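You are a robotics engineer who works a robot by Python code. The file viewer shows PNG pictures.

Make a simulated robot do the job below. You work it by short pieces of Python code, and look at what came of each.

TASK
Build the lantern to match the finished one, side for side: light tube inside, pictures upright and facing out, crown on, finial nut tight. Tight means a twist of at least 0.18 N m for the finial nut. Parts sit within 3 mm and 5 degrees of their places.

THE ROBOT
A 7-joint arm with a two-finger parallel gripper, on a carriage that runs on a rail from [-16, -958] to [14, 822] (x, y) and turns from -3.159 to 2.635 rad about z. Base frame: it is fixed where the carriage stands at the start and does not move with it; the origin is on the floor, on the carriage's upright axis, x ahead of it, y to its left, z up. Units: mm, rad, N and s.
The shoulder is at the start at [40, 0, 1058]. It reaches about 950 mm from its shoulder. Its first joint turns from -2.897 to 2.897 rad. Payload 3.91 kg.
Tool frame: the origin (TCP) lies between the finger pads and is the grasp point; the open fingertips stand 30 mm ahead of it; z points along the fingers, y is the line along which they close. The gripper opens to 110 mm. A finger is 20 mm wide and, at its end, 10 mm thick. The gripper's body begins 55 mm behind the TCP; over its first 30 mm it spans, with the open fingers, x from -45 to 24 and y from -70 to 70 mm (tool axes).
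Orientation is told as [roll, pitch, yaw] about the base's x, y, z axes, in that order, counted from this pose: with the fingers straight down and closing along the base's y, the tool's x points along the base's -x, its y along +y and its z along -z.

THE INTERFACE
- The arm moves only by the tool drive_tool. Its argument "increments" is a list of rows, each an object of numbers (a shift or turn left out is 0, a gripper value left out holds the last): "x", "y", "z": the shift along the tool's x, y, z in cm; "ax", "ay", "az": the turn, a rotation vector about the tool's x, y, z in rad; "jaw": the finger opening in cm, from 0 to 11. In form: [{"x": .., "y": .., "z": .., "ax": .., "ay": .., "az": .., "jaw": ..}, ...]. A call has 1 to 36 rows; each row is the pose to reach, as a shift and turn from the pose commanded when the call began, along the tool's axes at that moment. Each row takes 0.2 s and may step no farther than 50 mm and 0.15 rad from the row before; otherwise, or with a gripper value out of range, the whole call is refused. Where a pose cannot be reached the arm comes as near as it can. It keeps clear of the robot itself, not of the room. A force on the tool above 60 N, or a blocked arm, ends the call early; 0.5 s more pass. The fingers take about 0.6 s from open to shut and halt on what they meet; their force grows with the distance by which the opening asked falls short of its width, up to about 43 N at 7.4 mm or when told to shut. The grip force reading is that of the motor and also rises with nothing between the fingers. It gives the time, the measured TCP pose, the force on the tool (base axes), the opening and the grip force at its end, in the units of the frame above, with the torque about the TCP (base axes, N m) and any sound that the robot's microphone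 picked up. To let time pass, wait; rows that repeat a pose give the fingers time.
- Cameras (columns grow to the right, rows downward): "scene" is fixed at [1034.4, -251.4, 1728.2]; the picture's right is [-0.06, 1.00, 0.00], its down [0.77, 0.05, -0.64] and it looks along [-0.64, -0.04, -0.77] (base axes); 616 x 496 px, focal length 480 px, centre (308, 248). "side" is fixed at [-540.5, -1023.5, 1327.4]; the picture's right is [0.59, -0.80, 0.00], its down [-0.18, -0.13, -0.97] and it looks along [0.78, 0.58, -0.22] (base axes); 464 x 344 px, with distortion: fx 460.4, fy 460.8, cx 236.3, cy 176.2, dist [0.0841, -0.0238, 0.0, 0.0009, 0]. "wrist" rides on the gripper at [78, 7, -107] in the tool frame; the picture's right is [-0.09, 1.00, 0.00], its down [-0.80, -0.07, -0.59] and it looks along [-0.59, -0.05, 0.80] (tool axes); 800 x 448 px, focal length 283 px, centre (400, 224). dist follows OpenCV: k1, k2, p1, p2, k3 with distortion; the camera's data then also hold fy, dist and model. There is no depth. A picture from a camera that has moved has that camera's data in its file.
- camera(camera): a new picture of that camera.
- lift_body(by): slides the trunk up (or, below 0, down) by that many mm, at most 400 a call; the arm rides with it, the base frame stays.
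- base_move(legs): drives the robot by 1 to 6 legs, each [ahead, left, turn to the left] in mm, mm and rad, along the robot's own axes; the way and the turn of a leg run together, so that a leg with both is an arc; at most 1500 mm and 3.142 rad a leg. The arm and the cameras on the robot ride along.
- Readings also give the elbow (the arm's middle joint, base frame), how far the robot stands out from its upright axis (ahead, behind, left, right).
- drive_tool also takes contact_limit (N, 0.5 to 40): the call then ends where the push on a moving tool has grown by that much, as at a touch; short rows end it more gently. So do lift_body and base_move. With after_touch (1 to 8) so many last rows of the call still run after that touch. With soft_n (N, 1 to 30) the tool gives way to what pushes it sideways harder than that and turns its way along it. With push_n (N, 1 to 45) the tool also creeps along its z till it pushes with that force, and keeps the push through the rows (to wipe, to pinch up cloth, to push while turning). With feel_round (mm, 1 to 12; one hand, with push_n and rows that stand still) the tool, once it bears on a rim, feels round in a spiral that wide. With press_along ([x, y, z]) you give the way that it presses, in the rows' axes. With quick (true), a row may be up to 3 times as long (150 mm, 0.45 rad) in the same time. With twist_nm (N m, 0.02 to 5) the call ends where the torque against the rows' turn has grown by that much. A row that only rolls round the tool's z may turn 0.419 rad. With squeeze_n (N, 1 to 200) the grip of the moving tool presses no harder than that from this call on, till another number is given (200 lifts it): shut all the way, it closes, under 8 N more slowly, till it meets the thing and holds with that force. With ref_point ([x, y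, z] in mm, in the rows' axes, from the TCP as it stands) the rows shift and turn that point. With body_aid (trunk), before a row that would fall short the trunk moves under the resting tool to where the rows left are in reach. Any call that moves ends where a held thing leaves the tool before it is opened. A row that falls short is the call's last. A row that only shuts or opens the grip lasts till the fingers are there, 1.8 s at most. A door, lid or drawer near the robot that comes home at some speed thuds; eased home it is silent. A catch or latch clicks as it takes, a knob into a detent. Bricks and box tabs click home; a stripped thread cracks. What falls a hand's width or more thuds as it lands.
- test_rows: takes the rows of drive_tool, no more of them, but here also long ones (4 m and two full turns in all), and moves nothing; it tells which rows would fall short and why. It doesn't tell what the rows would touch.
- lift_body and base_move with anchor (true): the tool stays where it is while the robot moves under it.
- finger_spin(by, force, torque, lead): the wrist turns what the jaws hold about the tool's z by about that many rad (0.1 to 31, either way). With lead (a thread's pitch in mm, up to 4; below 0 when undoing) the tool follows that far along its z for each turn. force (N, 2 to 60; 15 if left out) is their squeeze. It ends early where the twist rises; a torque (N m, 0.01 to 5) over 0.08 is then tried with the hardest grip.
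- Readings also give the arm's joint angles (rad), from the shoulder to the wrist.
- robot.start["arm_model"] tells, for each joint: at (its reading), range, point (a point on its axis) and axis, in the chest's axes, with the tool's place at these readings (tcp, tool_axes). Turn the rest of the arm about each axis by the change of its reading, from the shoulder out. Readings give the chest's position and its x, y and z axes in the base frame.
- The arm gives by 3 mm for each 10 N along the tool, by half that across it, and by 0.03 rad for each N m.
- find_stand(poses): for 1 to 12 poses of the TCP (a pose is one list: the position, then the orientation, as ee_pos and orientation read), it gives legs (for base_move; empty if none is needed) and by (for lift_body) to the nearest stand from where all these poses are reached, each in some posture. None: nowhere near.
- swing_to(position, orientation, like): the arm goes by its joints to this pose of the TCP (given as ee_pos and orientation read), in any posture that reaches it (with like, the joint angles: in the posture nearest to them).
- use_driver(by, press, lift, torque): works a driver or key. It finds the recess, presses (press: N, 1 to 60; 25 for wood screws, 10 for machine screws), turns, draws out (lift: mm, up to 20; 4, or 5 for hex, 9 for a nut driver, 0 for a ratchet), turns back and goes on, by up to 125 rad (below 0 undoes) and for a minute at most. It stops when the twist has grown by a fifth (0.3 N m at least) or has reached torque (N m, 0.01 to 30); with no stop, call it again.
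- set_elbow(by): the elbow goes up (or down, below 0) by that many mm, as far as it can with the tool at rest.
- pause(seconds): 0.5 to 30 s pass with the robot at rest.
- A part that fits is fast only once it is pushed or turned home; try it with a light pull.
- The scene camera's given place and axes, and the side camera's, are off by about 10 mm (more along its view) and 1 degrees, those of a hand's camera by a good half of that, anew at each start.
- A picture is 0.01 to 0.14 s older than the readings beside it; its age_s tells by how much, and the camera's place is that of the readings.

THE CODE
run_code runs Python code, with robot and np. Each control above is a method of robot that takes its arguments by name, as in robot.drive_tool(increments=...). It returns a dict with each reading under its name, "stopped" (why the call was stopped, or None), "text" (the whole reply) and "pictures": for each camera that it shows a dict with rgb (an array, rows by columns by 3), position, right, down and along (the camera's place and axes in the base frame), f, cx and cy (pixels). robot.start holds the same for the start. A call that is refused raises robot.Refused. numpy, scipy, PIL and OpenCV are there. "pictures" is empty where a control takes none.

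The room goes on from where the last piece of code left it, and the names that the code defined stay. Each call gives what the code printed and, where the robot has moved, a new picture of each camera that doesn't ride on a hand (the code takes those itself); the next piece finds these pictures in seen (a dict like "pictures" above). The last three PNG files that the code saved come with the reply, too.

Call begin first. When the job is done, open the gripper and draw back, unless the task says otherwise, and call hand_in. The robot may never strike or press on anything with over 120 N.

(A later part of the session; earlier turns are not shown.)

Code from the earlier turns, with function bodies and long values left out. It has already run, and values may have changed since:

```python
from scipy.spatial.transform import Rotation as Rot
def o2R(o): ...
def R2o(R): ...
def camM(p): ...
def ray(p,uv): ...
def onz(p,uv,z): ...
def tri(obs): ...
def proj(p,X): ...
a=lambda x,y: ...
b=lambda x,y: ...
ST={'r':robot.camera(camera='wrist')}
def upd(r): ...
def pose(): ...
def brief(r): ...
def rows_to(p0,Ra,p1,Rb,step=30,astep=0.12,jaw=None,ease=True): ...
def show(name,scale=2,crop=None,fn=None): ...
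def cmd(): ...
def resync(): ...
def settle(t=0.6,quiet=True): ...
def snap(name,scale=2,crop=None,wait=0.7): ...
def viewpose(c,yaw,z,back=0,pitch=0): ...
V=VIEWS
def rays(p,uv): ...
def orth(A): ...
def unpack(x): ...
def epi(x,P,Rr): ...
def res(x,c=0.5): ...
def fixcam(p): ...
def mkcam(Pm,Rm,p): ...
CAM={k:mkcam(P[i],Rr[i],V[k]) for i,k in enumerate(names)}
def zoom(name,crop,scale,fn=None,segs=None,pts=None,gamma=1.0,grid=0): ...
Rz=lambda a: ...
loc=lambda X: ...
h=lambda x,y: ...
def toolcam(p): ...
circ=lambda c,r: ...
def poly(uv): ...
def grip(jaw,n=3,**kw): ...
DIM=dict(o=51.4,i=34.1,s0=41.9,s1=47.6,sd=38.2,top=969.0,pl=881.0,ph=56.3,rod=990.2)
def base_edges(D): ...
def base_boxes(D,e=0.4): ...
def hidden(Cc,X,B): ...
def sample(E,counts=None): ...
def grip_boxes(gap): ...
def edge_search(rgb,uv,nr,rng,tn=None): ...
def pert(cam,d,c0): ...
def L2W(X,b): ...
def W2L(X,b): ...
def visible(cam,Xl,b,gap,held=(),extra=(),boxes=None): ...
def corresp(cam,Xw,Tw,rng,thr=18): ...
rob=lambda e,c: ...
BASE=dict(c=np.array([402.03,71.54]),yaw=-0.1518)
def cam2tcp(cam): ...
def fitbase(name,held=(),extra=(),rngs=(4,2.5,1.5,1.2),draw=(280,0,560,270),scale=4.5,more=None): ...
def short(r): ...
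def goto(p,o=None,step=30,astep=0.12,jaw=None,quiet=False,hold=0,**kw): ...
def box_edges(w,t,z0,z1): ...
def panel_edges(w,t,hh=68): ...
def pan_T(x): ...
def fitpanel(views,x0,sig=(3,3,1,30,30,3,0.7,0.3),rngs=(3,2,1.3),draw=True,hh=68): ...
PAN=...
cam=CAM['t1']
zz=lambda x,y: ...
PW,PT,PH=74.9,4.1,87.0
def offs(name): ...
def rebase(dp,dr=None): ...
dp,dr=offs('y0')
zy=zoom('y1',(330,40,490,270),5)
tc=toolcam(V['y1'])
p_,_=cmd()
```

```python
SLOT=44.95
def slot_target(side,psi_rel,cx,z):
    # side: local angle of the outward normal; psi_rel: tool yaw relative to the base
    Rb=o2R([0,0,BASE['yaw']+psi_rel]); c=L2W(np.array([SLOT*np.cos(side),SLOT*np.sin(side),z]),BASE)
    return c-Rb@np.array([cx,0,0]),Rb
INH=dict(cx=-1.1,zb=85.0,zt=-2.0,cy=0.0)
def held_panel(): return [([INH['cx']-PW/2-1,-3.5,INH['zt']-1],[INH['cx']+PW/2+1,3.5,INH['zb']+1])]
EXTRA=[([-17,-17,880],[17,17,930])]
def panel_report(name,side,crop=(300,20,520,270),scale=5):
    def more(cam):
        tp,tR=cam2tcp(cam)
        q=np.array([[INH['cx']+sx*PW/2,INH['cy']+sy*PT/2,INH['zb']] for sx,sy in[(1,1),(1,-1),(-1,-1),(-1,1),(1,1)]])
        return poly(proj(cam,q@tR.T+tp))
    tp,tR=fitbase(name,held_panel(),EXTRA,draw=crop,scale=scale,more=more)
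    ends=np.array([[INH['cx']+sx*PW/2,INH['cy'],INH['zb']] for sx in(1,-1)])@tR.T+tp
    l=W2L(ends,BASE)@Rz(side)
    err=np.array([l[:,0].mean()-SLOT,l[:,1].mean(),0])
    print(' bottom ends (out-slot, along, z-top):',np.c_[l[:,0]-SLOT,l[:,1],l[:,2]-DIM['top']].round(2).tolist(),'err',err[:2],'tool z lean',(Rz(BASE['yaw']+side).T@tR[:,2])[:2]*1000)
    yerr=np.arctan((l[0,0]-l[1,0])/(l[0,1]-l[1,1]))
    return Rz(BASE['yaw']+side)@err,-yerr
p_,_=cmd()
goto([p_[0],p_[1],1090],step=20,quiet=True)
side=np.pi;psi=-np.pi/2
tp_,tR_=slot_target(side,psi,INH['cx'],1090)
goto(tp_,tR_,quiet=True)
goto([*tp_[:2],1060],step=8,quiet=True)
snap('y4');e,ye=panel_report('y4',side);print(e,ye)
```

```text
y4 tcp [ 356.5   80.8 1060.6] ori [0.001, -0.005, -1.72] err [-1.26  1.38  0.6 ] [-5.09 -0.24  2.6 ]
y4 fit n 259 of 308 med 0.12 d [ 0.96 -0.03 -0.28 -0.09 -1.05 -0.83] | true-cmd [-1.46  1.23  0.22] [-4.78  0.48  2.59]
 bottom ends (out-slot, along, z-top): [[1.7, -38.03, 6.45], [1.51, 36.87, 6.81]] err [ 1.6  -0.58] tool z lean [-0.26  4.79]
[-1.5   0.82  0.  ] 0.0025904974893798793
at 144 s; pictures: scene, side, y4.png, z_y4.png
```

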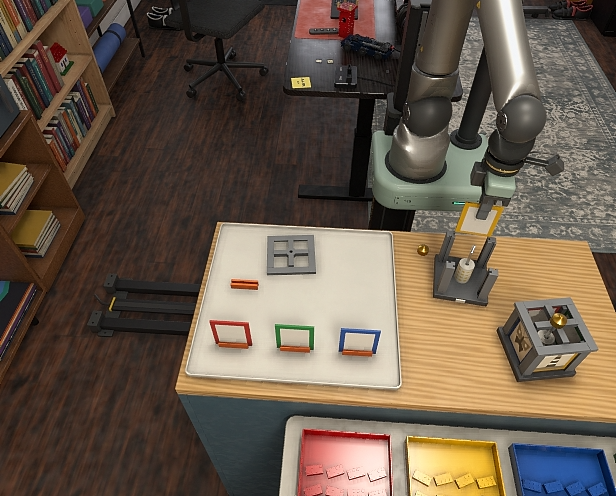

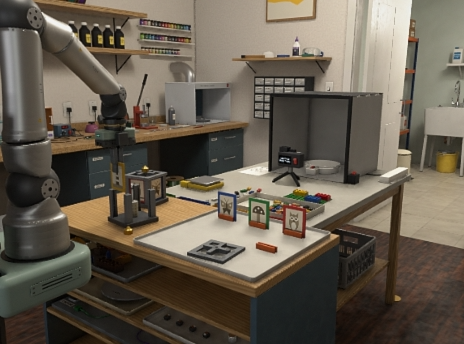

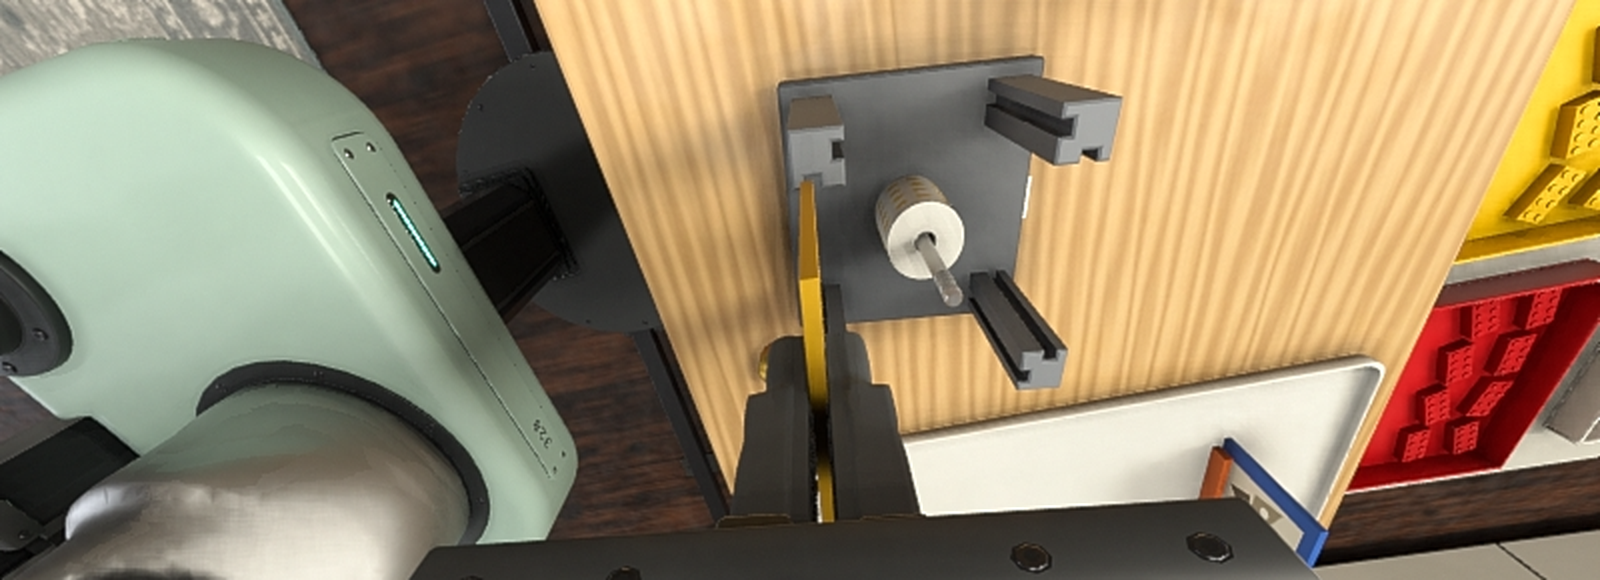

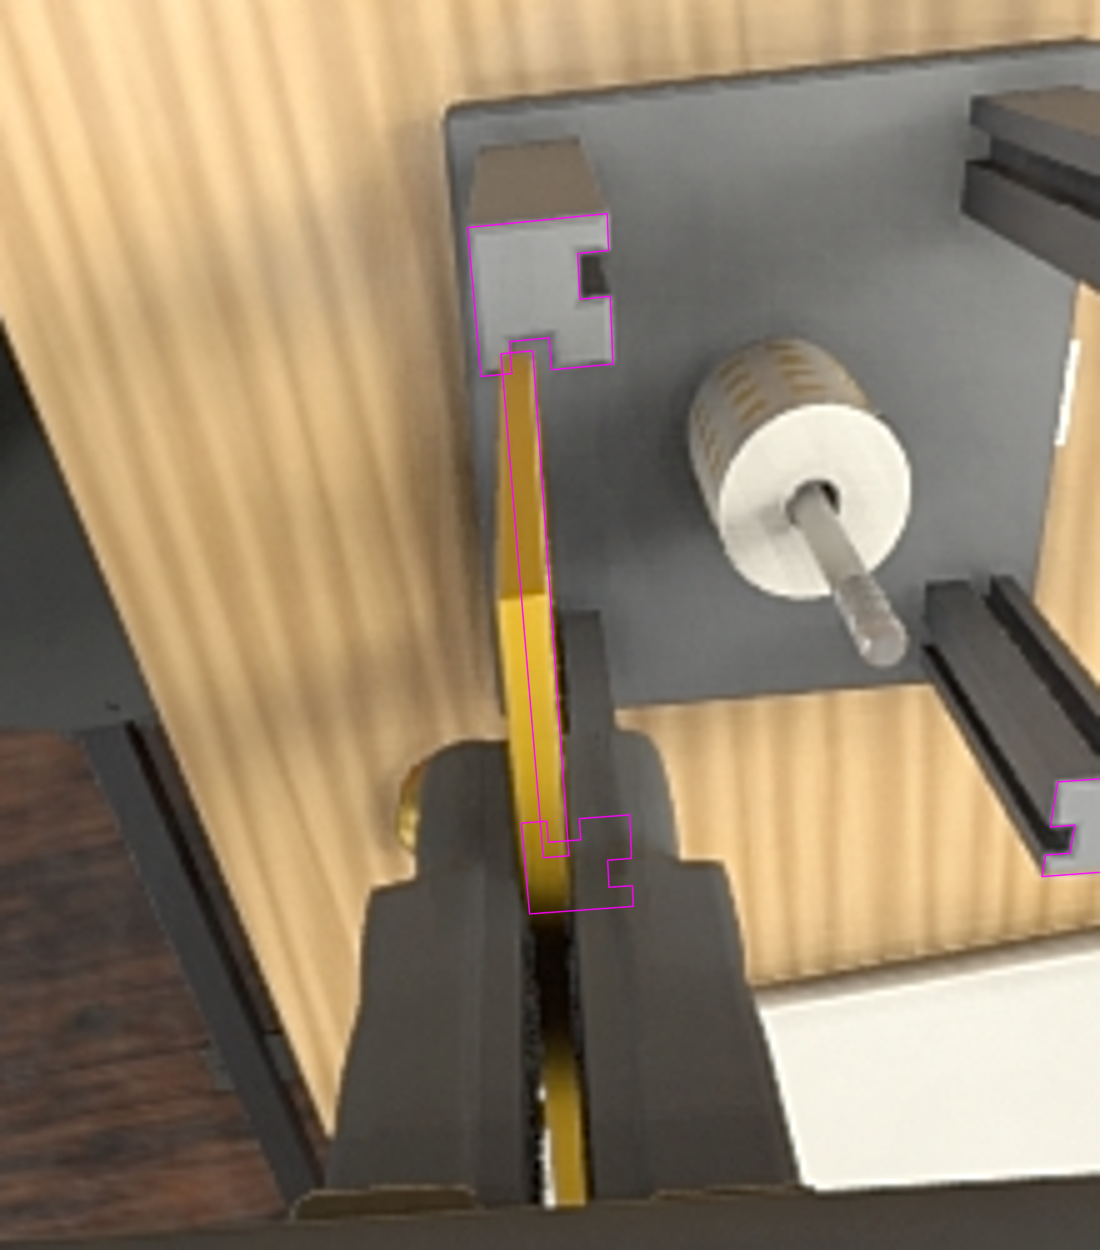

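```python
def servo_panel(side,psi,h_above=2.0,n=5,tol=(0.3,0.3),name='sv',gain=0.9):
    for i in range(n):
        snap(name,wait=0.7);e,ye=panel_report(name,side)
        tp,tR=cam2tcp(CAM[name])
        Rb=o2R([0,0,BASE['yaw']+psi]); dr=Rot.from_matrix(Rb@tR.T).as_rotvec()
        el=Rz(BASE['yaw']+side).T@e
        bot=tp+tR@np.array([INH['cx'],0,INH['zb']]); dz=DIM['top']+h_above-bot[2]
        if abs(el[0])<tol[0] and abs(el[1])<tol[1] and abs(dz)<1.2 and np.abs(dr).max()<0.004: print('aligned');return True
        if i==n-1: break
        dr=np.where(np.abs(dr)>0.0022,dr*0.8,0)
        shift=-e*gain-np.cross(dr,bot-tp);shift[2]=dz
        p_,R_=cmd();goto(p_+shift,Rot.from_rotvec(dr).as_matrix()@R_,step=2,quiet=True,hold=1)
    return False
servo_panel(side,psi)
```

```text
sv tcp [ 356.5   80.8 1060.6] ori [0.001, -0.005, -1.72] err [-1.26  1.38  0.6 ] [-5.09 -0.24  2.6 ]
sv fit n 261 of 308 med 0.13 d [ 0.97 -0.04 -0.3  -0.01 -1.14 -0.9 ] | true-cmd [-1.45  1.22  0.21] [-4.69  0.42  2.5 ]
 bottom ends (out-slot, along, z-top): [[1.69, -38.04, 6.44], [1.5, 36.86, 6.79]] err [ 1.59 -0.59] tool z lean [-0.3  4.7]
sv tcp [ 358.    79.4 1055.7] ori [-0.002, 0.004, -1.72] err [-1.1   1.04  0.31] [0.5  1.37 4.6 ]
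sv fit n 267 of 309 med 0.12 d [ 1.54 -0.8  -0.52 -0.17 -0.8  -0.34] | true-cmd [-0.8   0.47 -0.35] [0.44 0.92 4.15]
 bottom ends (out-slot, along, z-top): [[-0.41, -37.28, 1.58], [-0.57, 37.61, 1.28]] err [-0.49  0.17] tool z lean [ 1.56 -4.01]
sv tcp [ 358.6   78.3 1055. ] ori [-0.001, -0.003, -1.719] err [-0.09 -0.56 -0.96] [-3.21  1.44  5.6 ]
sv fit n 268 of 308 med 0.14 d [ 0.15 -0.72  0.43 -0.67 -1.01 -0.82] | true-cmd [-0.38  0.17 -0.13] [-4.36  0.4   3.78]
 bottom ends (out-slot, along, z-top): [[-0.55, -36.81, 2.08], [-0.69, 38.09, 2.38]] err [-0.62  0.64] tool z lean [-0.21  3.98]
sv tcp [ 358.1   79.3 1055.8] ori [-0.001, 0.006, -1.723] err [-0.13  0.05  0.07] [2.51 0.07 1.6 ]
sv fit n 263 of 307 med 0.12 d [-0.18 -0.29 -0.47 -1.02 -0.15  0.05] | true-cmd [-0.13  0.57 -0.  ] [ 0.92 -0.03  3.87]
 bottom ends (out-slot, along, z-top): [[-0.14, -38.27, 2.29], [-0.28, 36.63, 1.96]] err [-0.21 -0.82] tool z lean [ 0.66 -4.44]
sv tcp [ 357.1   78.6 1055.7] ori [0.0, -0.004, -1.719] err [-0.83 -0.25  0.09] [-3.93  0.61  5.6 ]
sv fit n 270 of 310 med 0.11 d [ 0.36  0.49 -0.03 -0.93 -0.35 -0.93] | true-cmd [-0.67  0.14 -0.17] [-4.58 -0.22  3.92]
 bottom ends (out-slot, along, z-top): [[0.43, -36.56, 1.67], [0.28, 38.34, 2.01]] err [0.35 0.89] tool z lean [-0.92  4.51]
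at 151 s; pictures: scene, side, sv.png, z_sv.png
```

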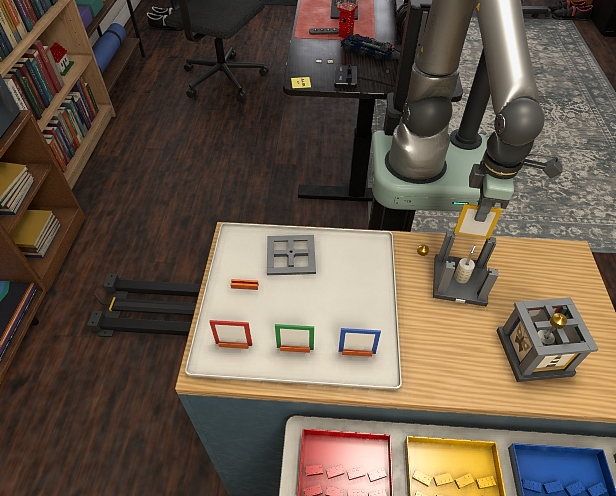

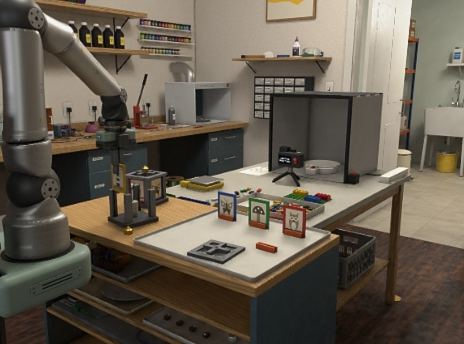

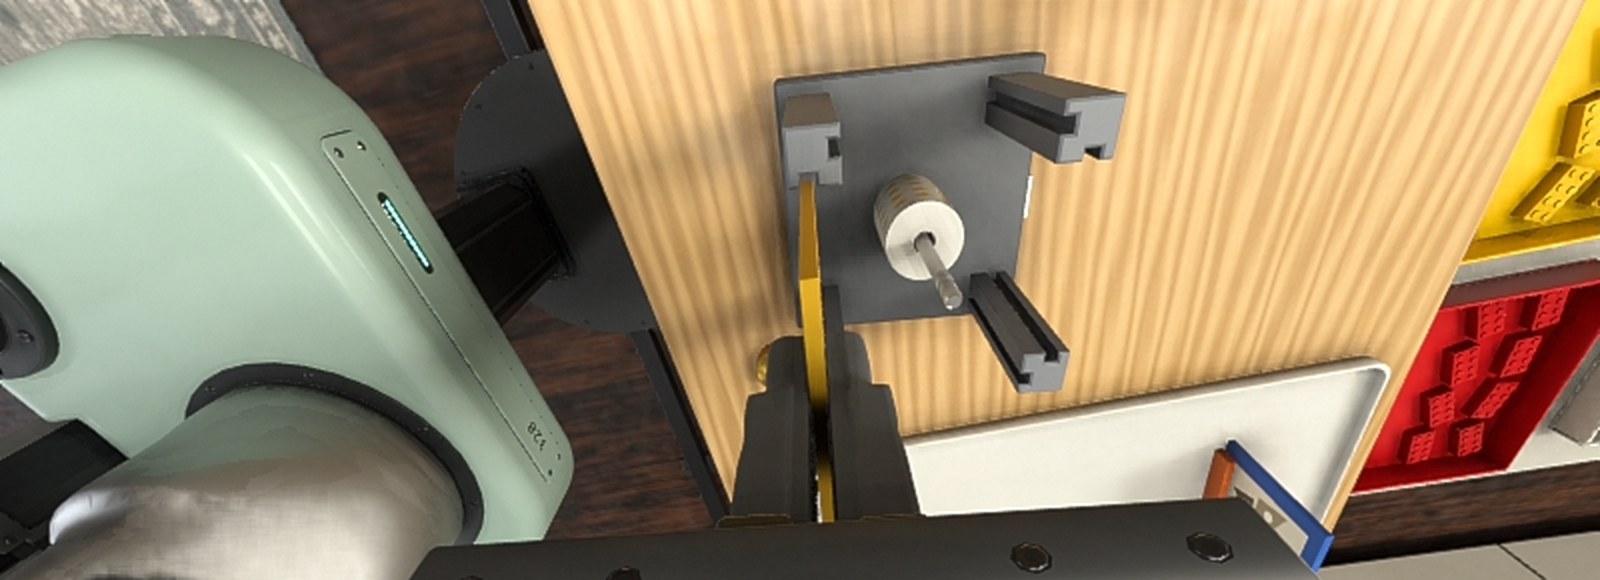

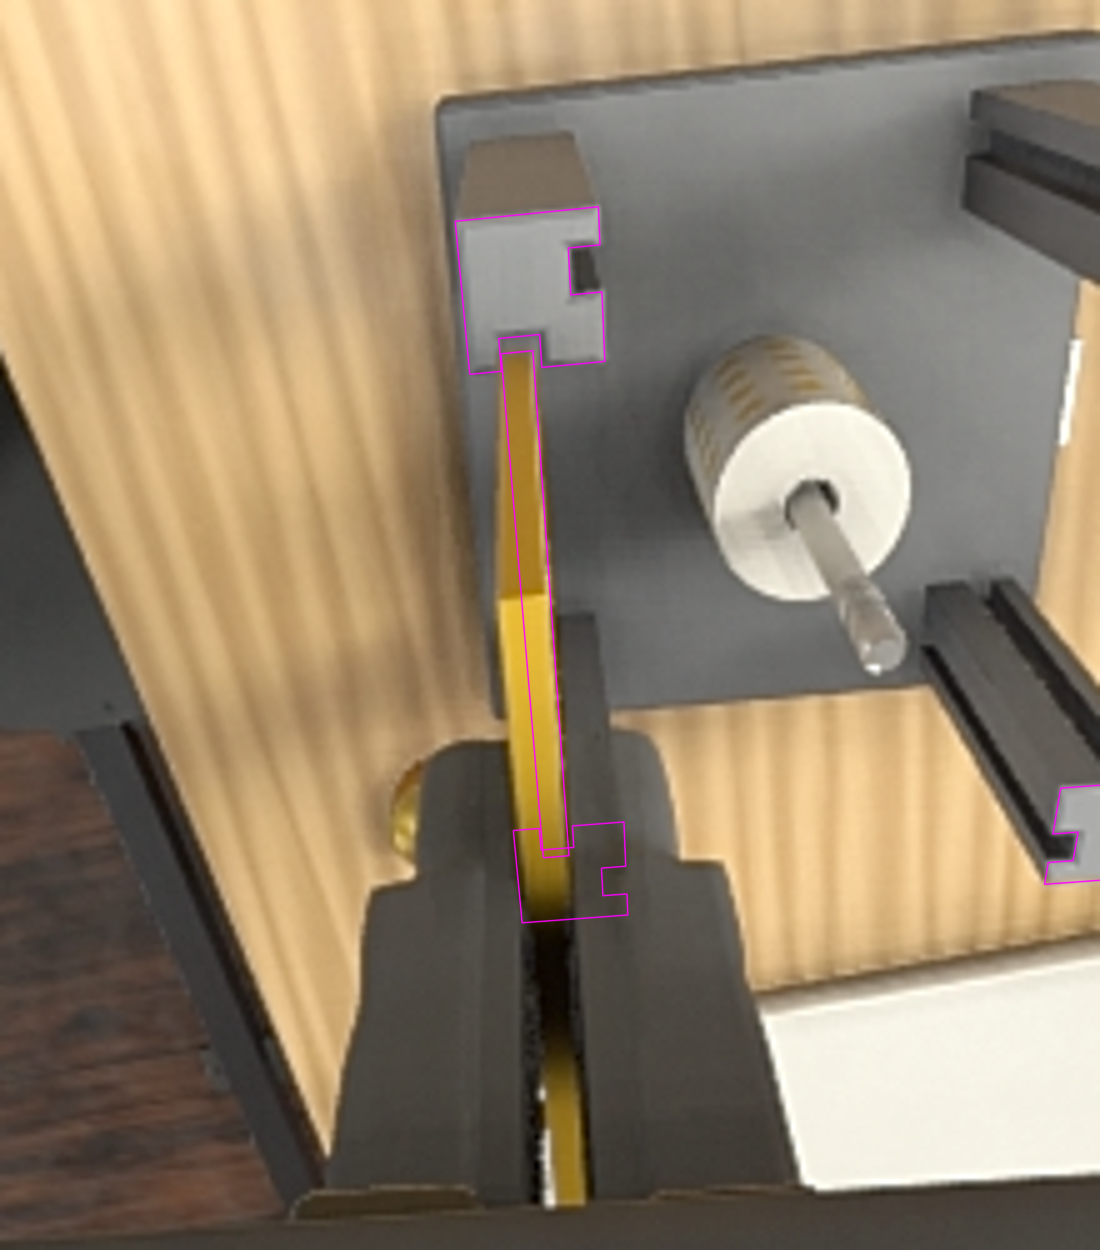

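```python
def servo_panel(side,psi,h_above=2.0,n=5,tol=(0.35,0.35),name='sv',gain=0.75):
    for i in range(n):
        snap(name,wait=0.7);e,ye=panel_report(name,side)
        tp,tR=cam2tcp(CAM[name])
        el=Rz(BASE['yaw']+side).T@e
        bot=tp+tR@np.array([INH['cx'],0,INH['zb']]); dz=DIM['top']+h_above-bot[2]
        if abs(el[0])<tol[0] and abs(el[1])<tol[1] and abs(dz)<1.2: print('aligned');return True
        if i==n-1: break
        shift=-e*gain;shift[2]=dz if abs(dz)>0.8 else 0
        p_,R_=cmd();goto(p_+shift,R_,step=2,quiet=True,hold=1)
    return False
ok=servo_panel(side,psi)
if ok:
    p_,_=cmd();r=goto(p_-[0,0,10],step=1,contact_limit=6)
    r=settle(0.6,False);short(r)
    snap('y5',wait=0);panel_report('y5',side)
```

```text
sv tcp [ 357.1   78.6 1055.7] ori [0.0, -0.004, -1.721] err [-0.83 -0.25  0.09] [-3.93  0.61  3.6 ]
sv fit n 263 of 310 med 0.11 d [ 0.32  0.52 -0.   -0.93 -0.36 -0.34] | true-cmd [-0.68  0.16 -0.14] [-4.58 -0.3   3.9 ]
 bottom ends (out-slot, along, z-top): [[0.44, -36.58, 1.7], [0.29, 38.32, 2.04]] err [0.37 0.87] tool z lean [-1.01  4.5 ]
sv tcp [ 356.8   80.2 1054.3] ori [0.0, -0.004, -1.721] err [-1.5   0.75 -1.31] [-3.93  0.61  3.6 ]
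sv fit n 263 of 303 med 0.13 d [ 0.08 -0.44 -0.1  -0.69 -0.49 -0.19] | true-cmd [-1.03  0.43 -0.22] [-3.94  0.38  4.06]
 bottom ends (out-slot, along, z-top): [[0.61, -37.49, 1.64], [0.46, 37.4, 1.94]] err [ 0.54 -0.04] tool z lean [-0.24  3.97]
sv tcp [ 358.    80.5 1055.8] ori [0.0, -0.004, -1.721] err [-0.69  1.14  0.19] [-3.93  0.61  3.6 ]
sv fit n 262 of 305 med 0.11 d [ 0.85 -0.51 -0.58 -0.42 -1.16 -0.87] | true-cmd [-0.42  0.69 -0.21] [-4.18  0.81  3.83]
 bottom ends (out-slot, along, z-top): [[-0.32, -37.77, 1.64], [-0.46, 37.12, 1.96]] err [-0.39 -0.32] tool z lean [0.16 4.28]
sv tcp [ 358.1   80.5 1055.8] ori [0.0, -0.004, -1.721] err [-0.26  1.34  0.19] [-3.93  0.61  3.6 ]
sv fit n 264 of 305 med 0.13 d [ 0.84 -0.52 -0.64 -0.47 -1.17 -1.01] | true-cmd [-0.07  0.87 -0.27] [-4.24  0.8   3.72]
 bottom ends (out-slot, along, z-top): [[-0.35, -37.76, 1.58], [-0.48, 37.13, 1.9]] err [-0.42 -0.31] tool z lean [0.13 4.33]
sv tcp [ 358.    81.4 1055.4] ori [0.0, -0.004, -1.721] err [-0.02  2.42 -0.21] [-3.93  0.61  3.6 ]
sv fit n 258 of 303 med 0.12 d [ 0.   -0.68  0.2  -0.49 -0.45  0.01] | true-cmd [-0.87  0.92 -0.42] [-4.15 -0.17  4.29]
 bottom ends (out-slot, along, z-top): [[0.7, -37.48, 1.44], [0.53, 37.42, 1.75]] err [ 0.61 -0.03] tool z lean [-0.81  4.09]
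at 157 s; pictures: scene, side, sv.png, z_sv.png
```

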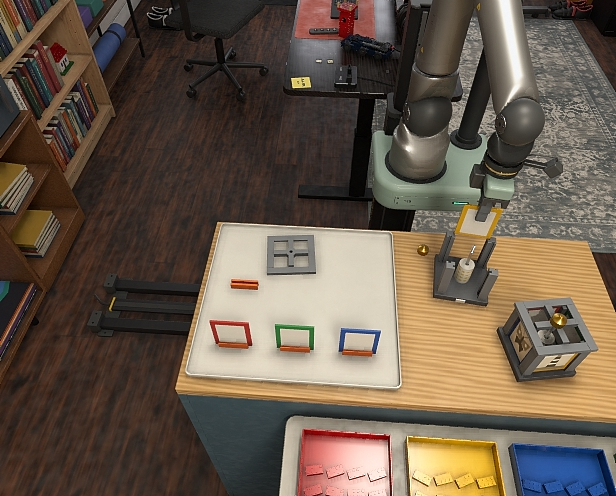

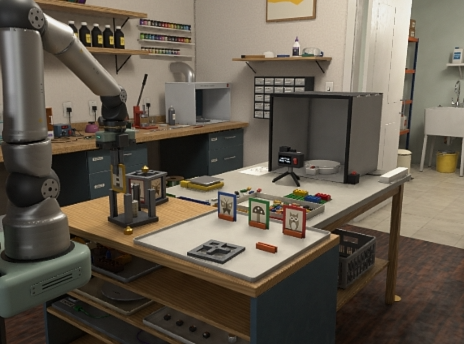

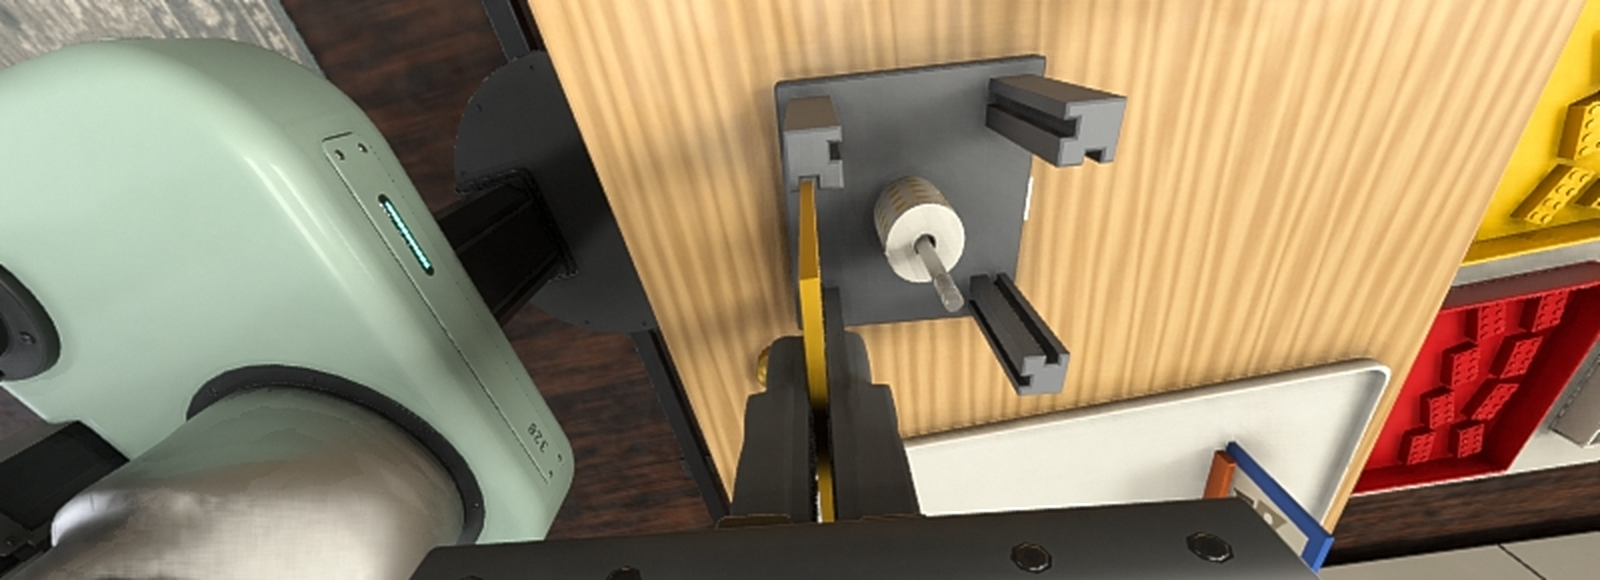

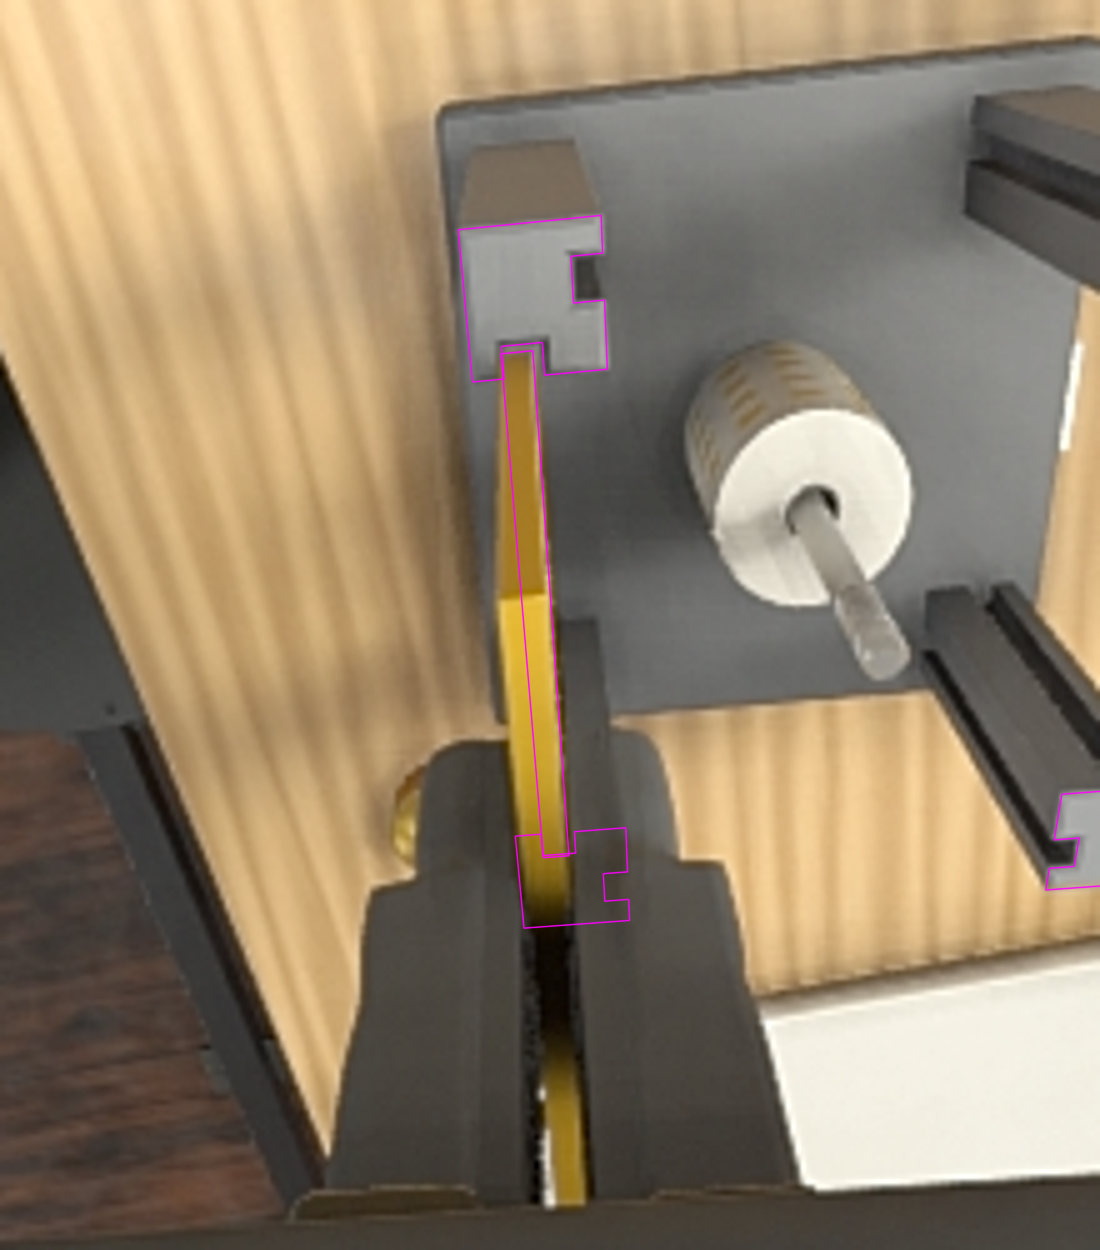

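```python
p_,_=cmd();r=goto(p_+[0.3,0,-10],step=1,contact_limit=6)
r=settle(0.6,False);short(r)
snap('y5',wait=0);panel_report('y5',side)
```

```text
t 159.6 pos [359.5, 80.3, 1046.5] ori [-0.001, -0.007, -1.719] F [-0.1, -0.6, 0.1] T [-0.04, 0.05, -0.02] gap 3.4 gf 26.8 stop None
t 160.2 pos [359.5, 80.3, 1046.5] ori [0.001, -0.007, -1.72] F [1.2, -1.5, -0.4] T [-0.03, -0.01, -0.02] gap 3.4 gf 27.2 stop None
mean force: [-0.21, -0.68, -0.12]
y5 tcp [ 359.5   80.3 1046.5] ori [0.001, -0.007, -1.72] err [1.18 1.32 0.89] [-7.05  0.07  4.6 ]
y5 fit n 266 of 306 med 0.14 d [ 0.24 -0.3  -0.15 -0.6  -0.63 -0.54] | true-cmd [0.12 1.07 0.37] [-5.77  0.13  4.1 ]
 bottom ends (out-slot, along, z-top): [[-0.56, -37.68, -7.84], [-0.72, 37.22, -7.41]] err [-0.64 -0.23] tool z lean [-0.76  5.74]
at 160 s; pictures: scene, side, y5.png, z_y5.png
```

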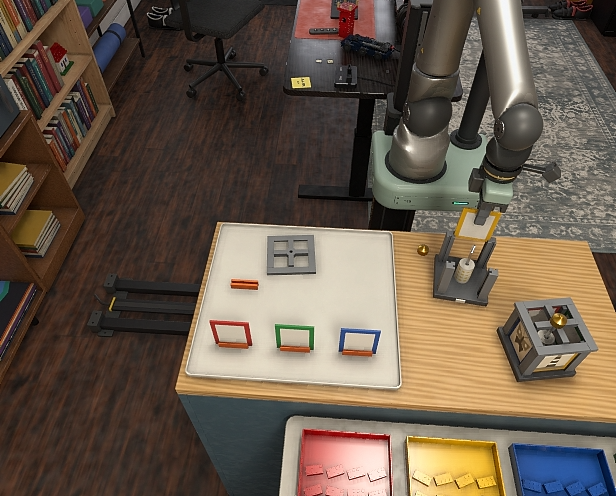

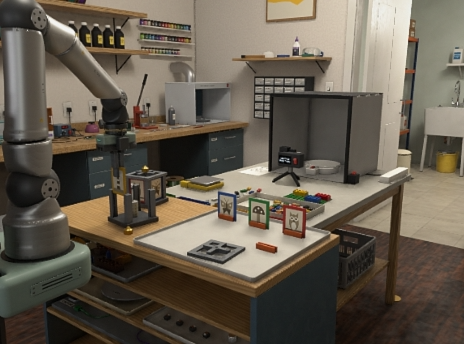

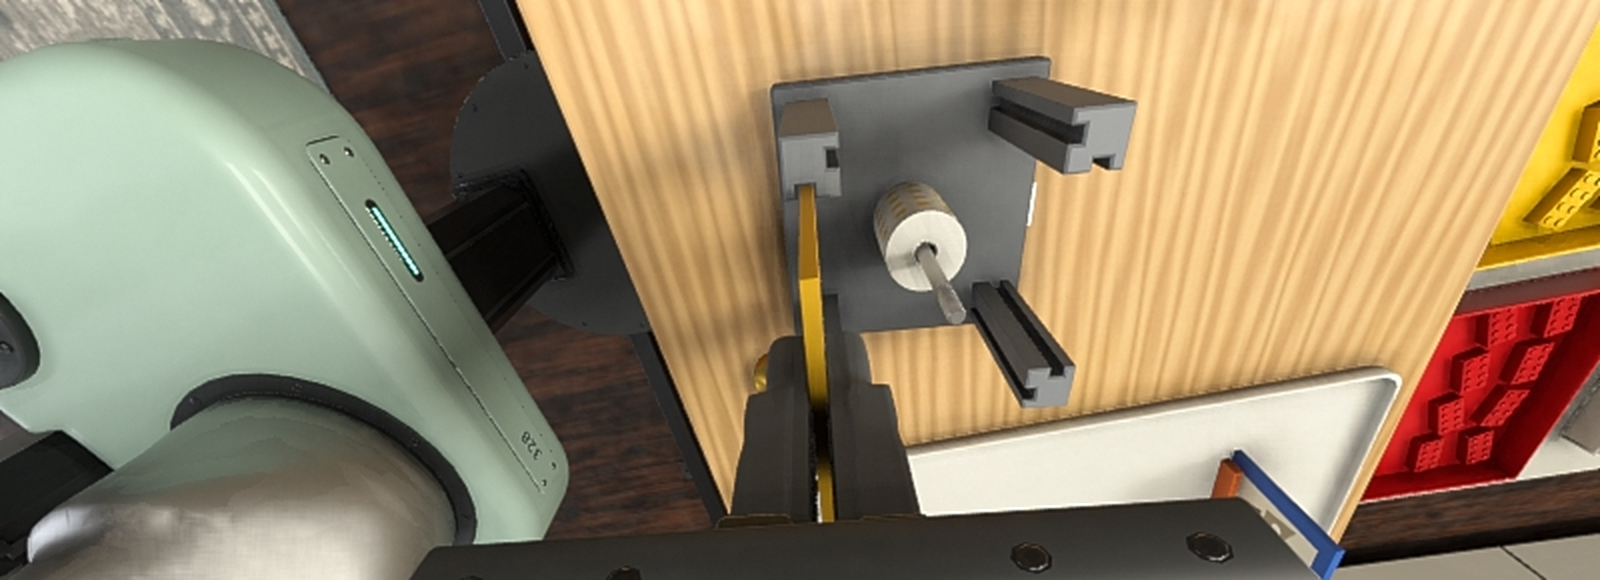

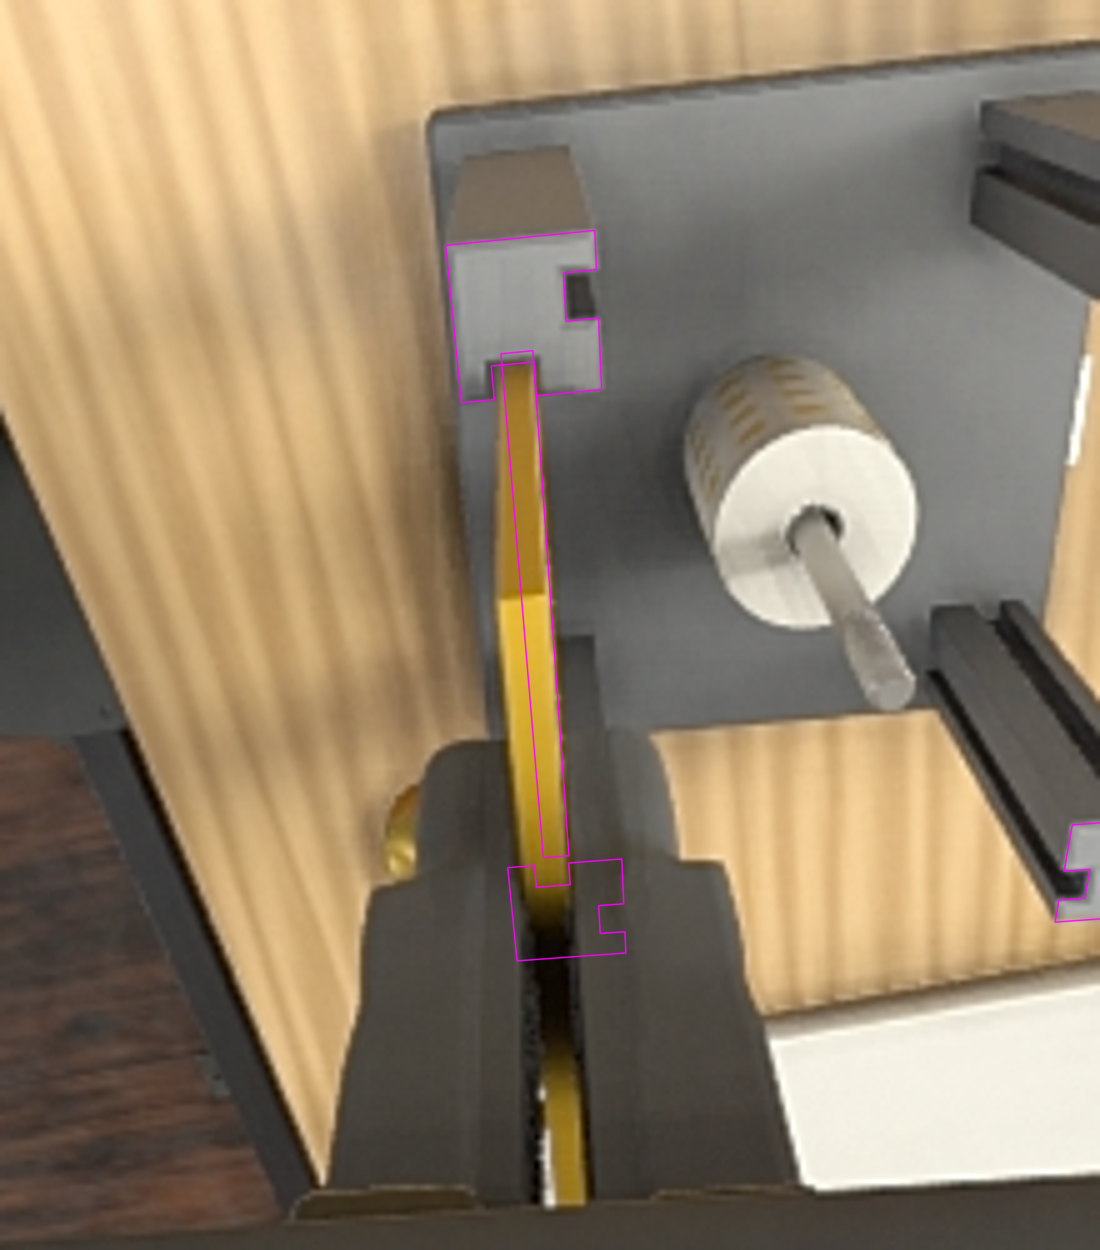

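```python
p_,_=cmd();r=goto([p_[0]-0.3,p_[1]-0.4,972],step=4,contact_limit=8)
if not r['stopped']:
    p_,_=cmd();r=goto([p_[0],p_[1],961],step=1,contact_limit=6)
r=settle(0.6,False);short(r)
snap('y6',wait=0);panel_report('y6',side,crop=(260,0,600,270),scale=4)
```

```text
t 164.8 pos [357.5, 79.0, 972.2] ori [0.001, -0.004, -1.722] F [0.3, -0.6, 0.4] T [0.02, -0.04, -0.01] gap 3.4 gf 26.4 stop None
t 167.6 pos [357.1, 78.4, 966.4] ori [0.001, -0.004, -1.722] F [0.8, 0.1, 1.1] T [0.04, 0.0, 0.03] gap 3.4 gf 26.8 stop stopped in row 11: the force on the tool changed by as much as was asked; the commanded pose now lies on the row's line, as far along as the tool got
stopped in row 11: the force on the tool changed by as much as was asked; the commanded pose now lies on the row's line, as far along as the tool got
t 168.2 pos [357.1, 78.4, 966.4] ori [0.001, -0.004, -1.722] F [0.1, 0.5, 1.4] T [0.04, 0.01, -0.02] gap 3.4 gf 26.0 stop None
mean force: [0.24, 0.32, 0.49]
y6 tcp [357.1  78.4 966.4] ori [0.001, -0.004, -1.722] err [-0.92 -0.18  0.  ] [-4.09 -0.38  2.6 ]
y6 fit n 169 of 226 med 0.11 d [ 0.71  0.26 -0.03  0.54 -0.02  0.79] | true-cmd [ 0.07  0.19 -0.52] [-2.91 -0.1   4.73]
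 bottom ends (out-slot, along, z-top): [[-0.37, -36.6, -87.83], [-0.57, 38.29, -87.61]] err [-0.47  0.84] tool z lean [-0.55  2.88]
at 168 s; pictures: scene, side, y6.png, z_y6.png
```

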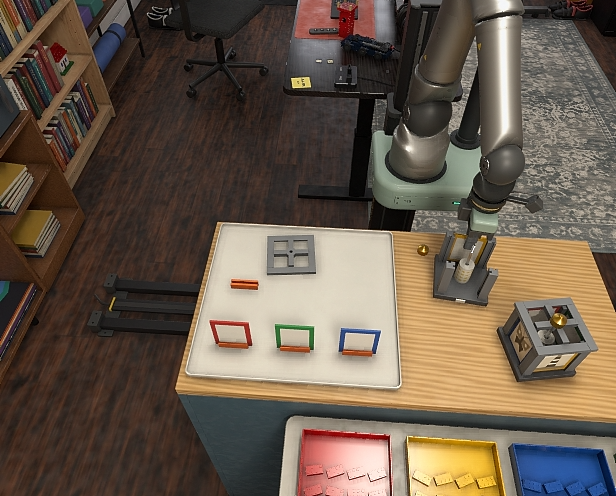

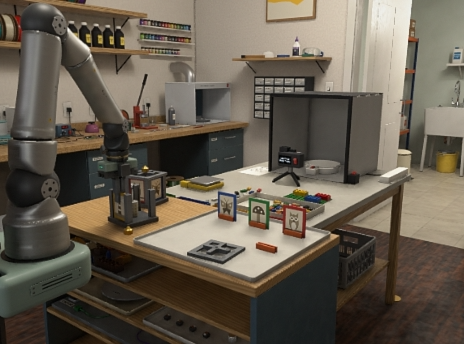

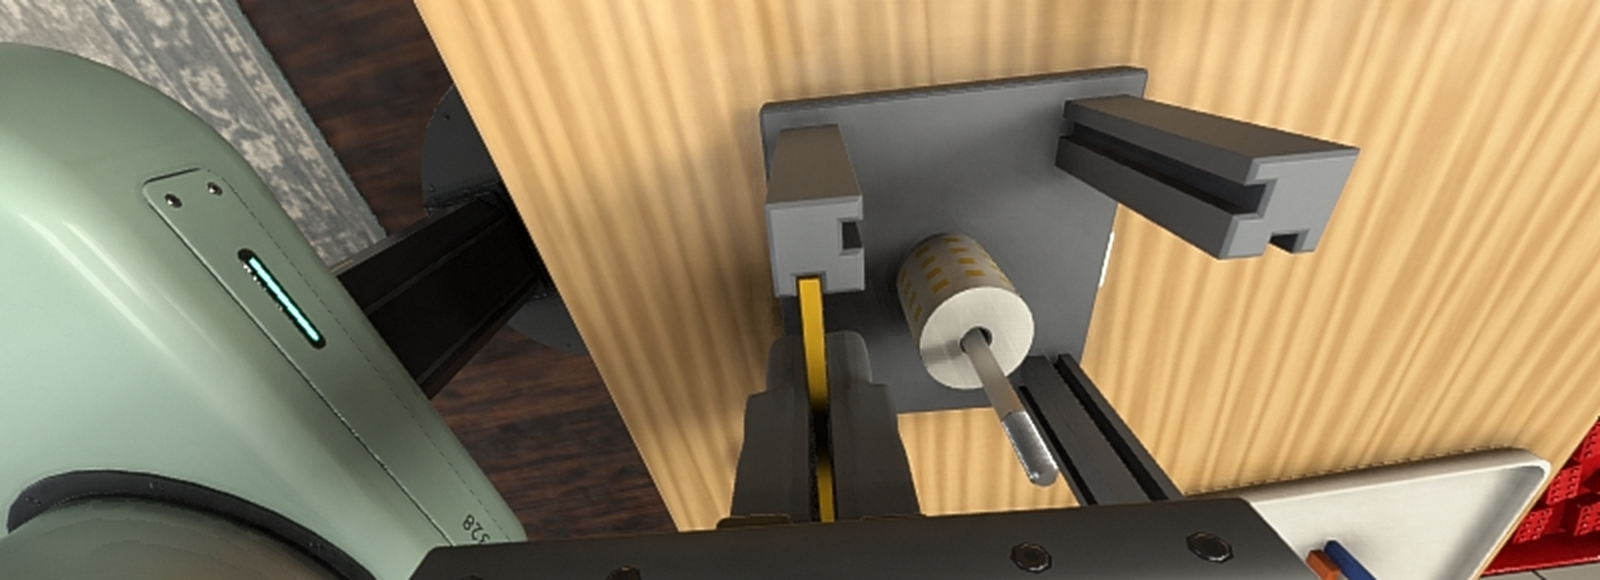

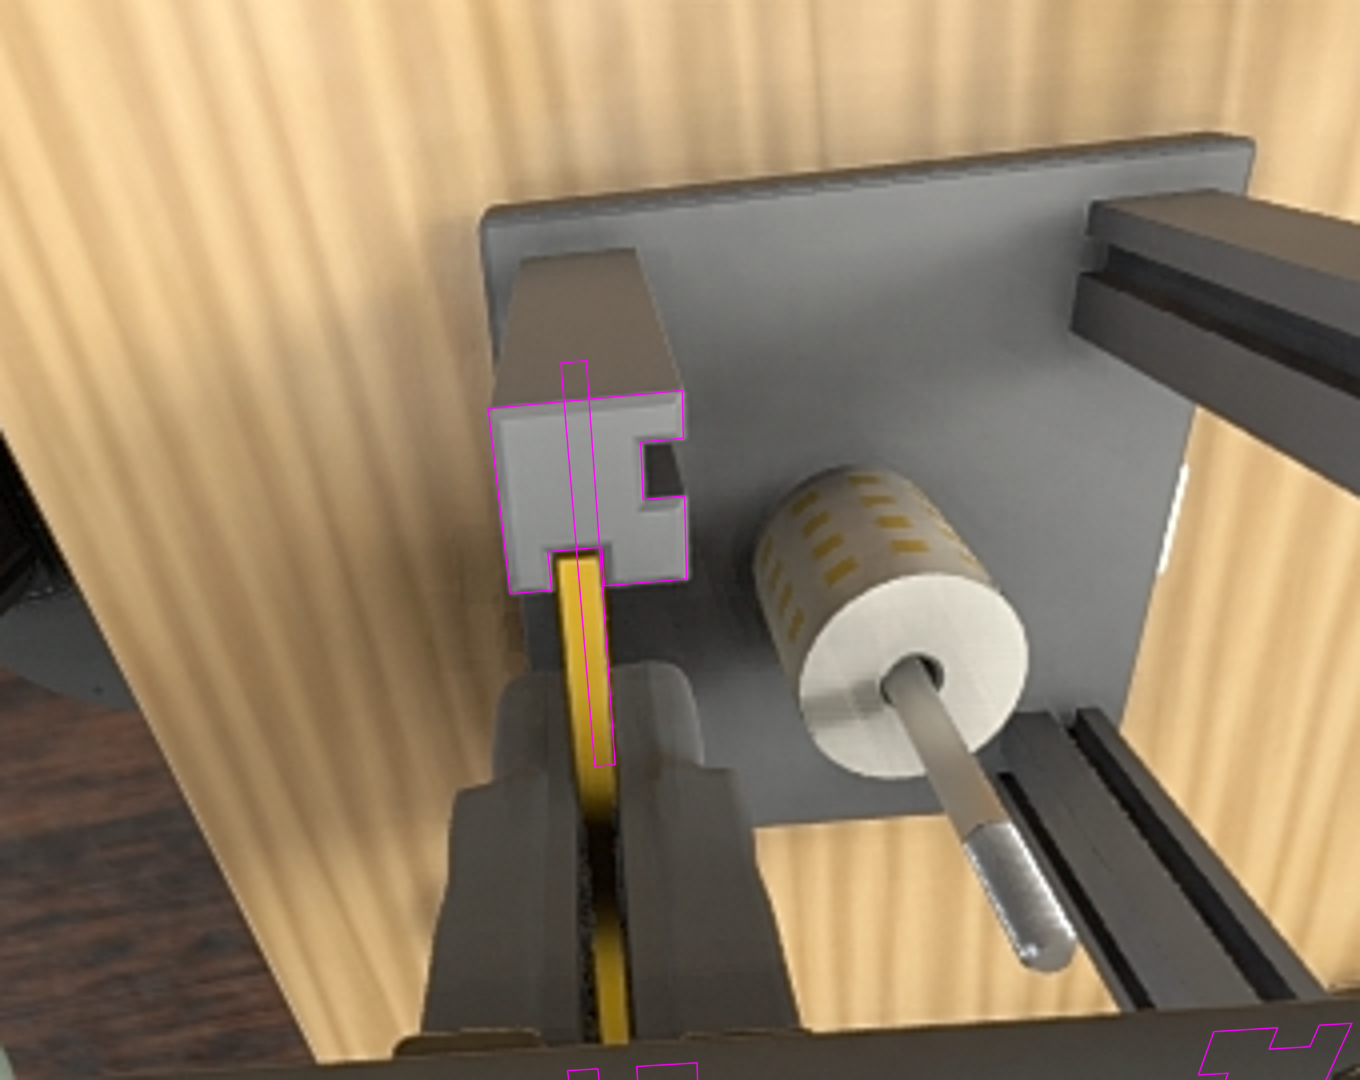

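```python
def release_panel():
    grip(16)
    p_,_=cmd();goto([p_[0],p_[1],1005],step=8,quiet=True);goto([p_[0],p_[1],1055],step=20,quiet=True)
def panel_edges(w,t,hh=68):
    E=[]
    q=[(t/2,w/2),(t/2,-w/2),(-t/2,-w/2),(-t/2,w/2),(t/2,w/2)]
    for a_,b_ in zip(q[:-1],q[1:]):
        E.append(((*a_,0),(*b_,0),'top')); E.append(((*a_,-hh),(*a_,0),'vert'))
    for sy in(1,-1):
        for _ in range(3):
            E.append(((t/2,sy*w/2,-PH),(-t/2,sy*w/2,-PH),'top'));E.append(((t/2,sy*w/2,0),(-t/2,sy*w/2,0),'top'))
    return E
release_panel()
snap('y7');fitbase('y7',extra=EXTRA,draw=None)
rebase(np.array([-0.4,0.7,0]),np.array([0,0,0.003]))
PAN['green']=[589.9,-287.9,954,-22,0,0]
goto([589.9,-287.9,1040],[0,0,-np.pi/2-0.02],jaw=30,quiet=True)
goto([589.9,-287.9,1002],step=15,quiet=True)
CAM['g0']=fixcam(snap('g0'))
xp=fitpanel(['g0'],PAN['green'],sig=(3,3,0.5,30,10,1,0.3,0.2),rngs=(4,2.5,1.5),hh=80)
show('y7')
```

```text
t 169.1 pos [357.3, 78.8, 964.7] ori [0.001, -0.004, -1.722] F [0.1, -0.3, 0.2] T [-0.04, 0.0, -0.02] gap 16.6 gf 0.0 stop None
y7 tcp [ 356.7   77.8 1053.2] ori [0.001, -0.004, -1.722] err [-1.32 -0.78 -1.8 ] [-4.09 -0.38  2.6 ]
y7 fit n 312 of 361 med 0.14 d [ 0.66 -0.05 -0.14 -0.37  0.09 -0.21] | true-cmd [-1.05 -0.01 -1.24] [-2.79  0.73  3.91]
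g0 tcp [ 590.3 -287.9 1002. ] ori [0.005, 0.001, -1.6] err [0.4 0.  0. ] [ 0.88 -5.02 -9.21]
panel [ 590.24 -287.22  954.06  -19.91    0.49   -0.16   74.99    3.95] n 149 med 0.13
at 179 s; pictures: scene, side, g0.png, z_g0.png, y7.png
```

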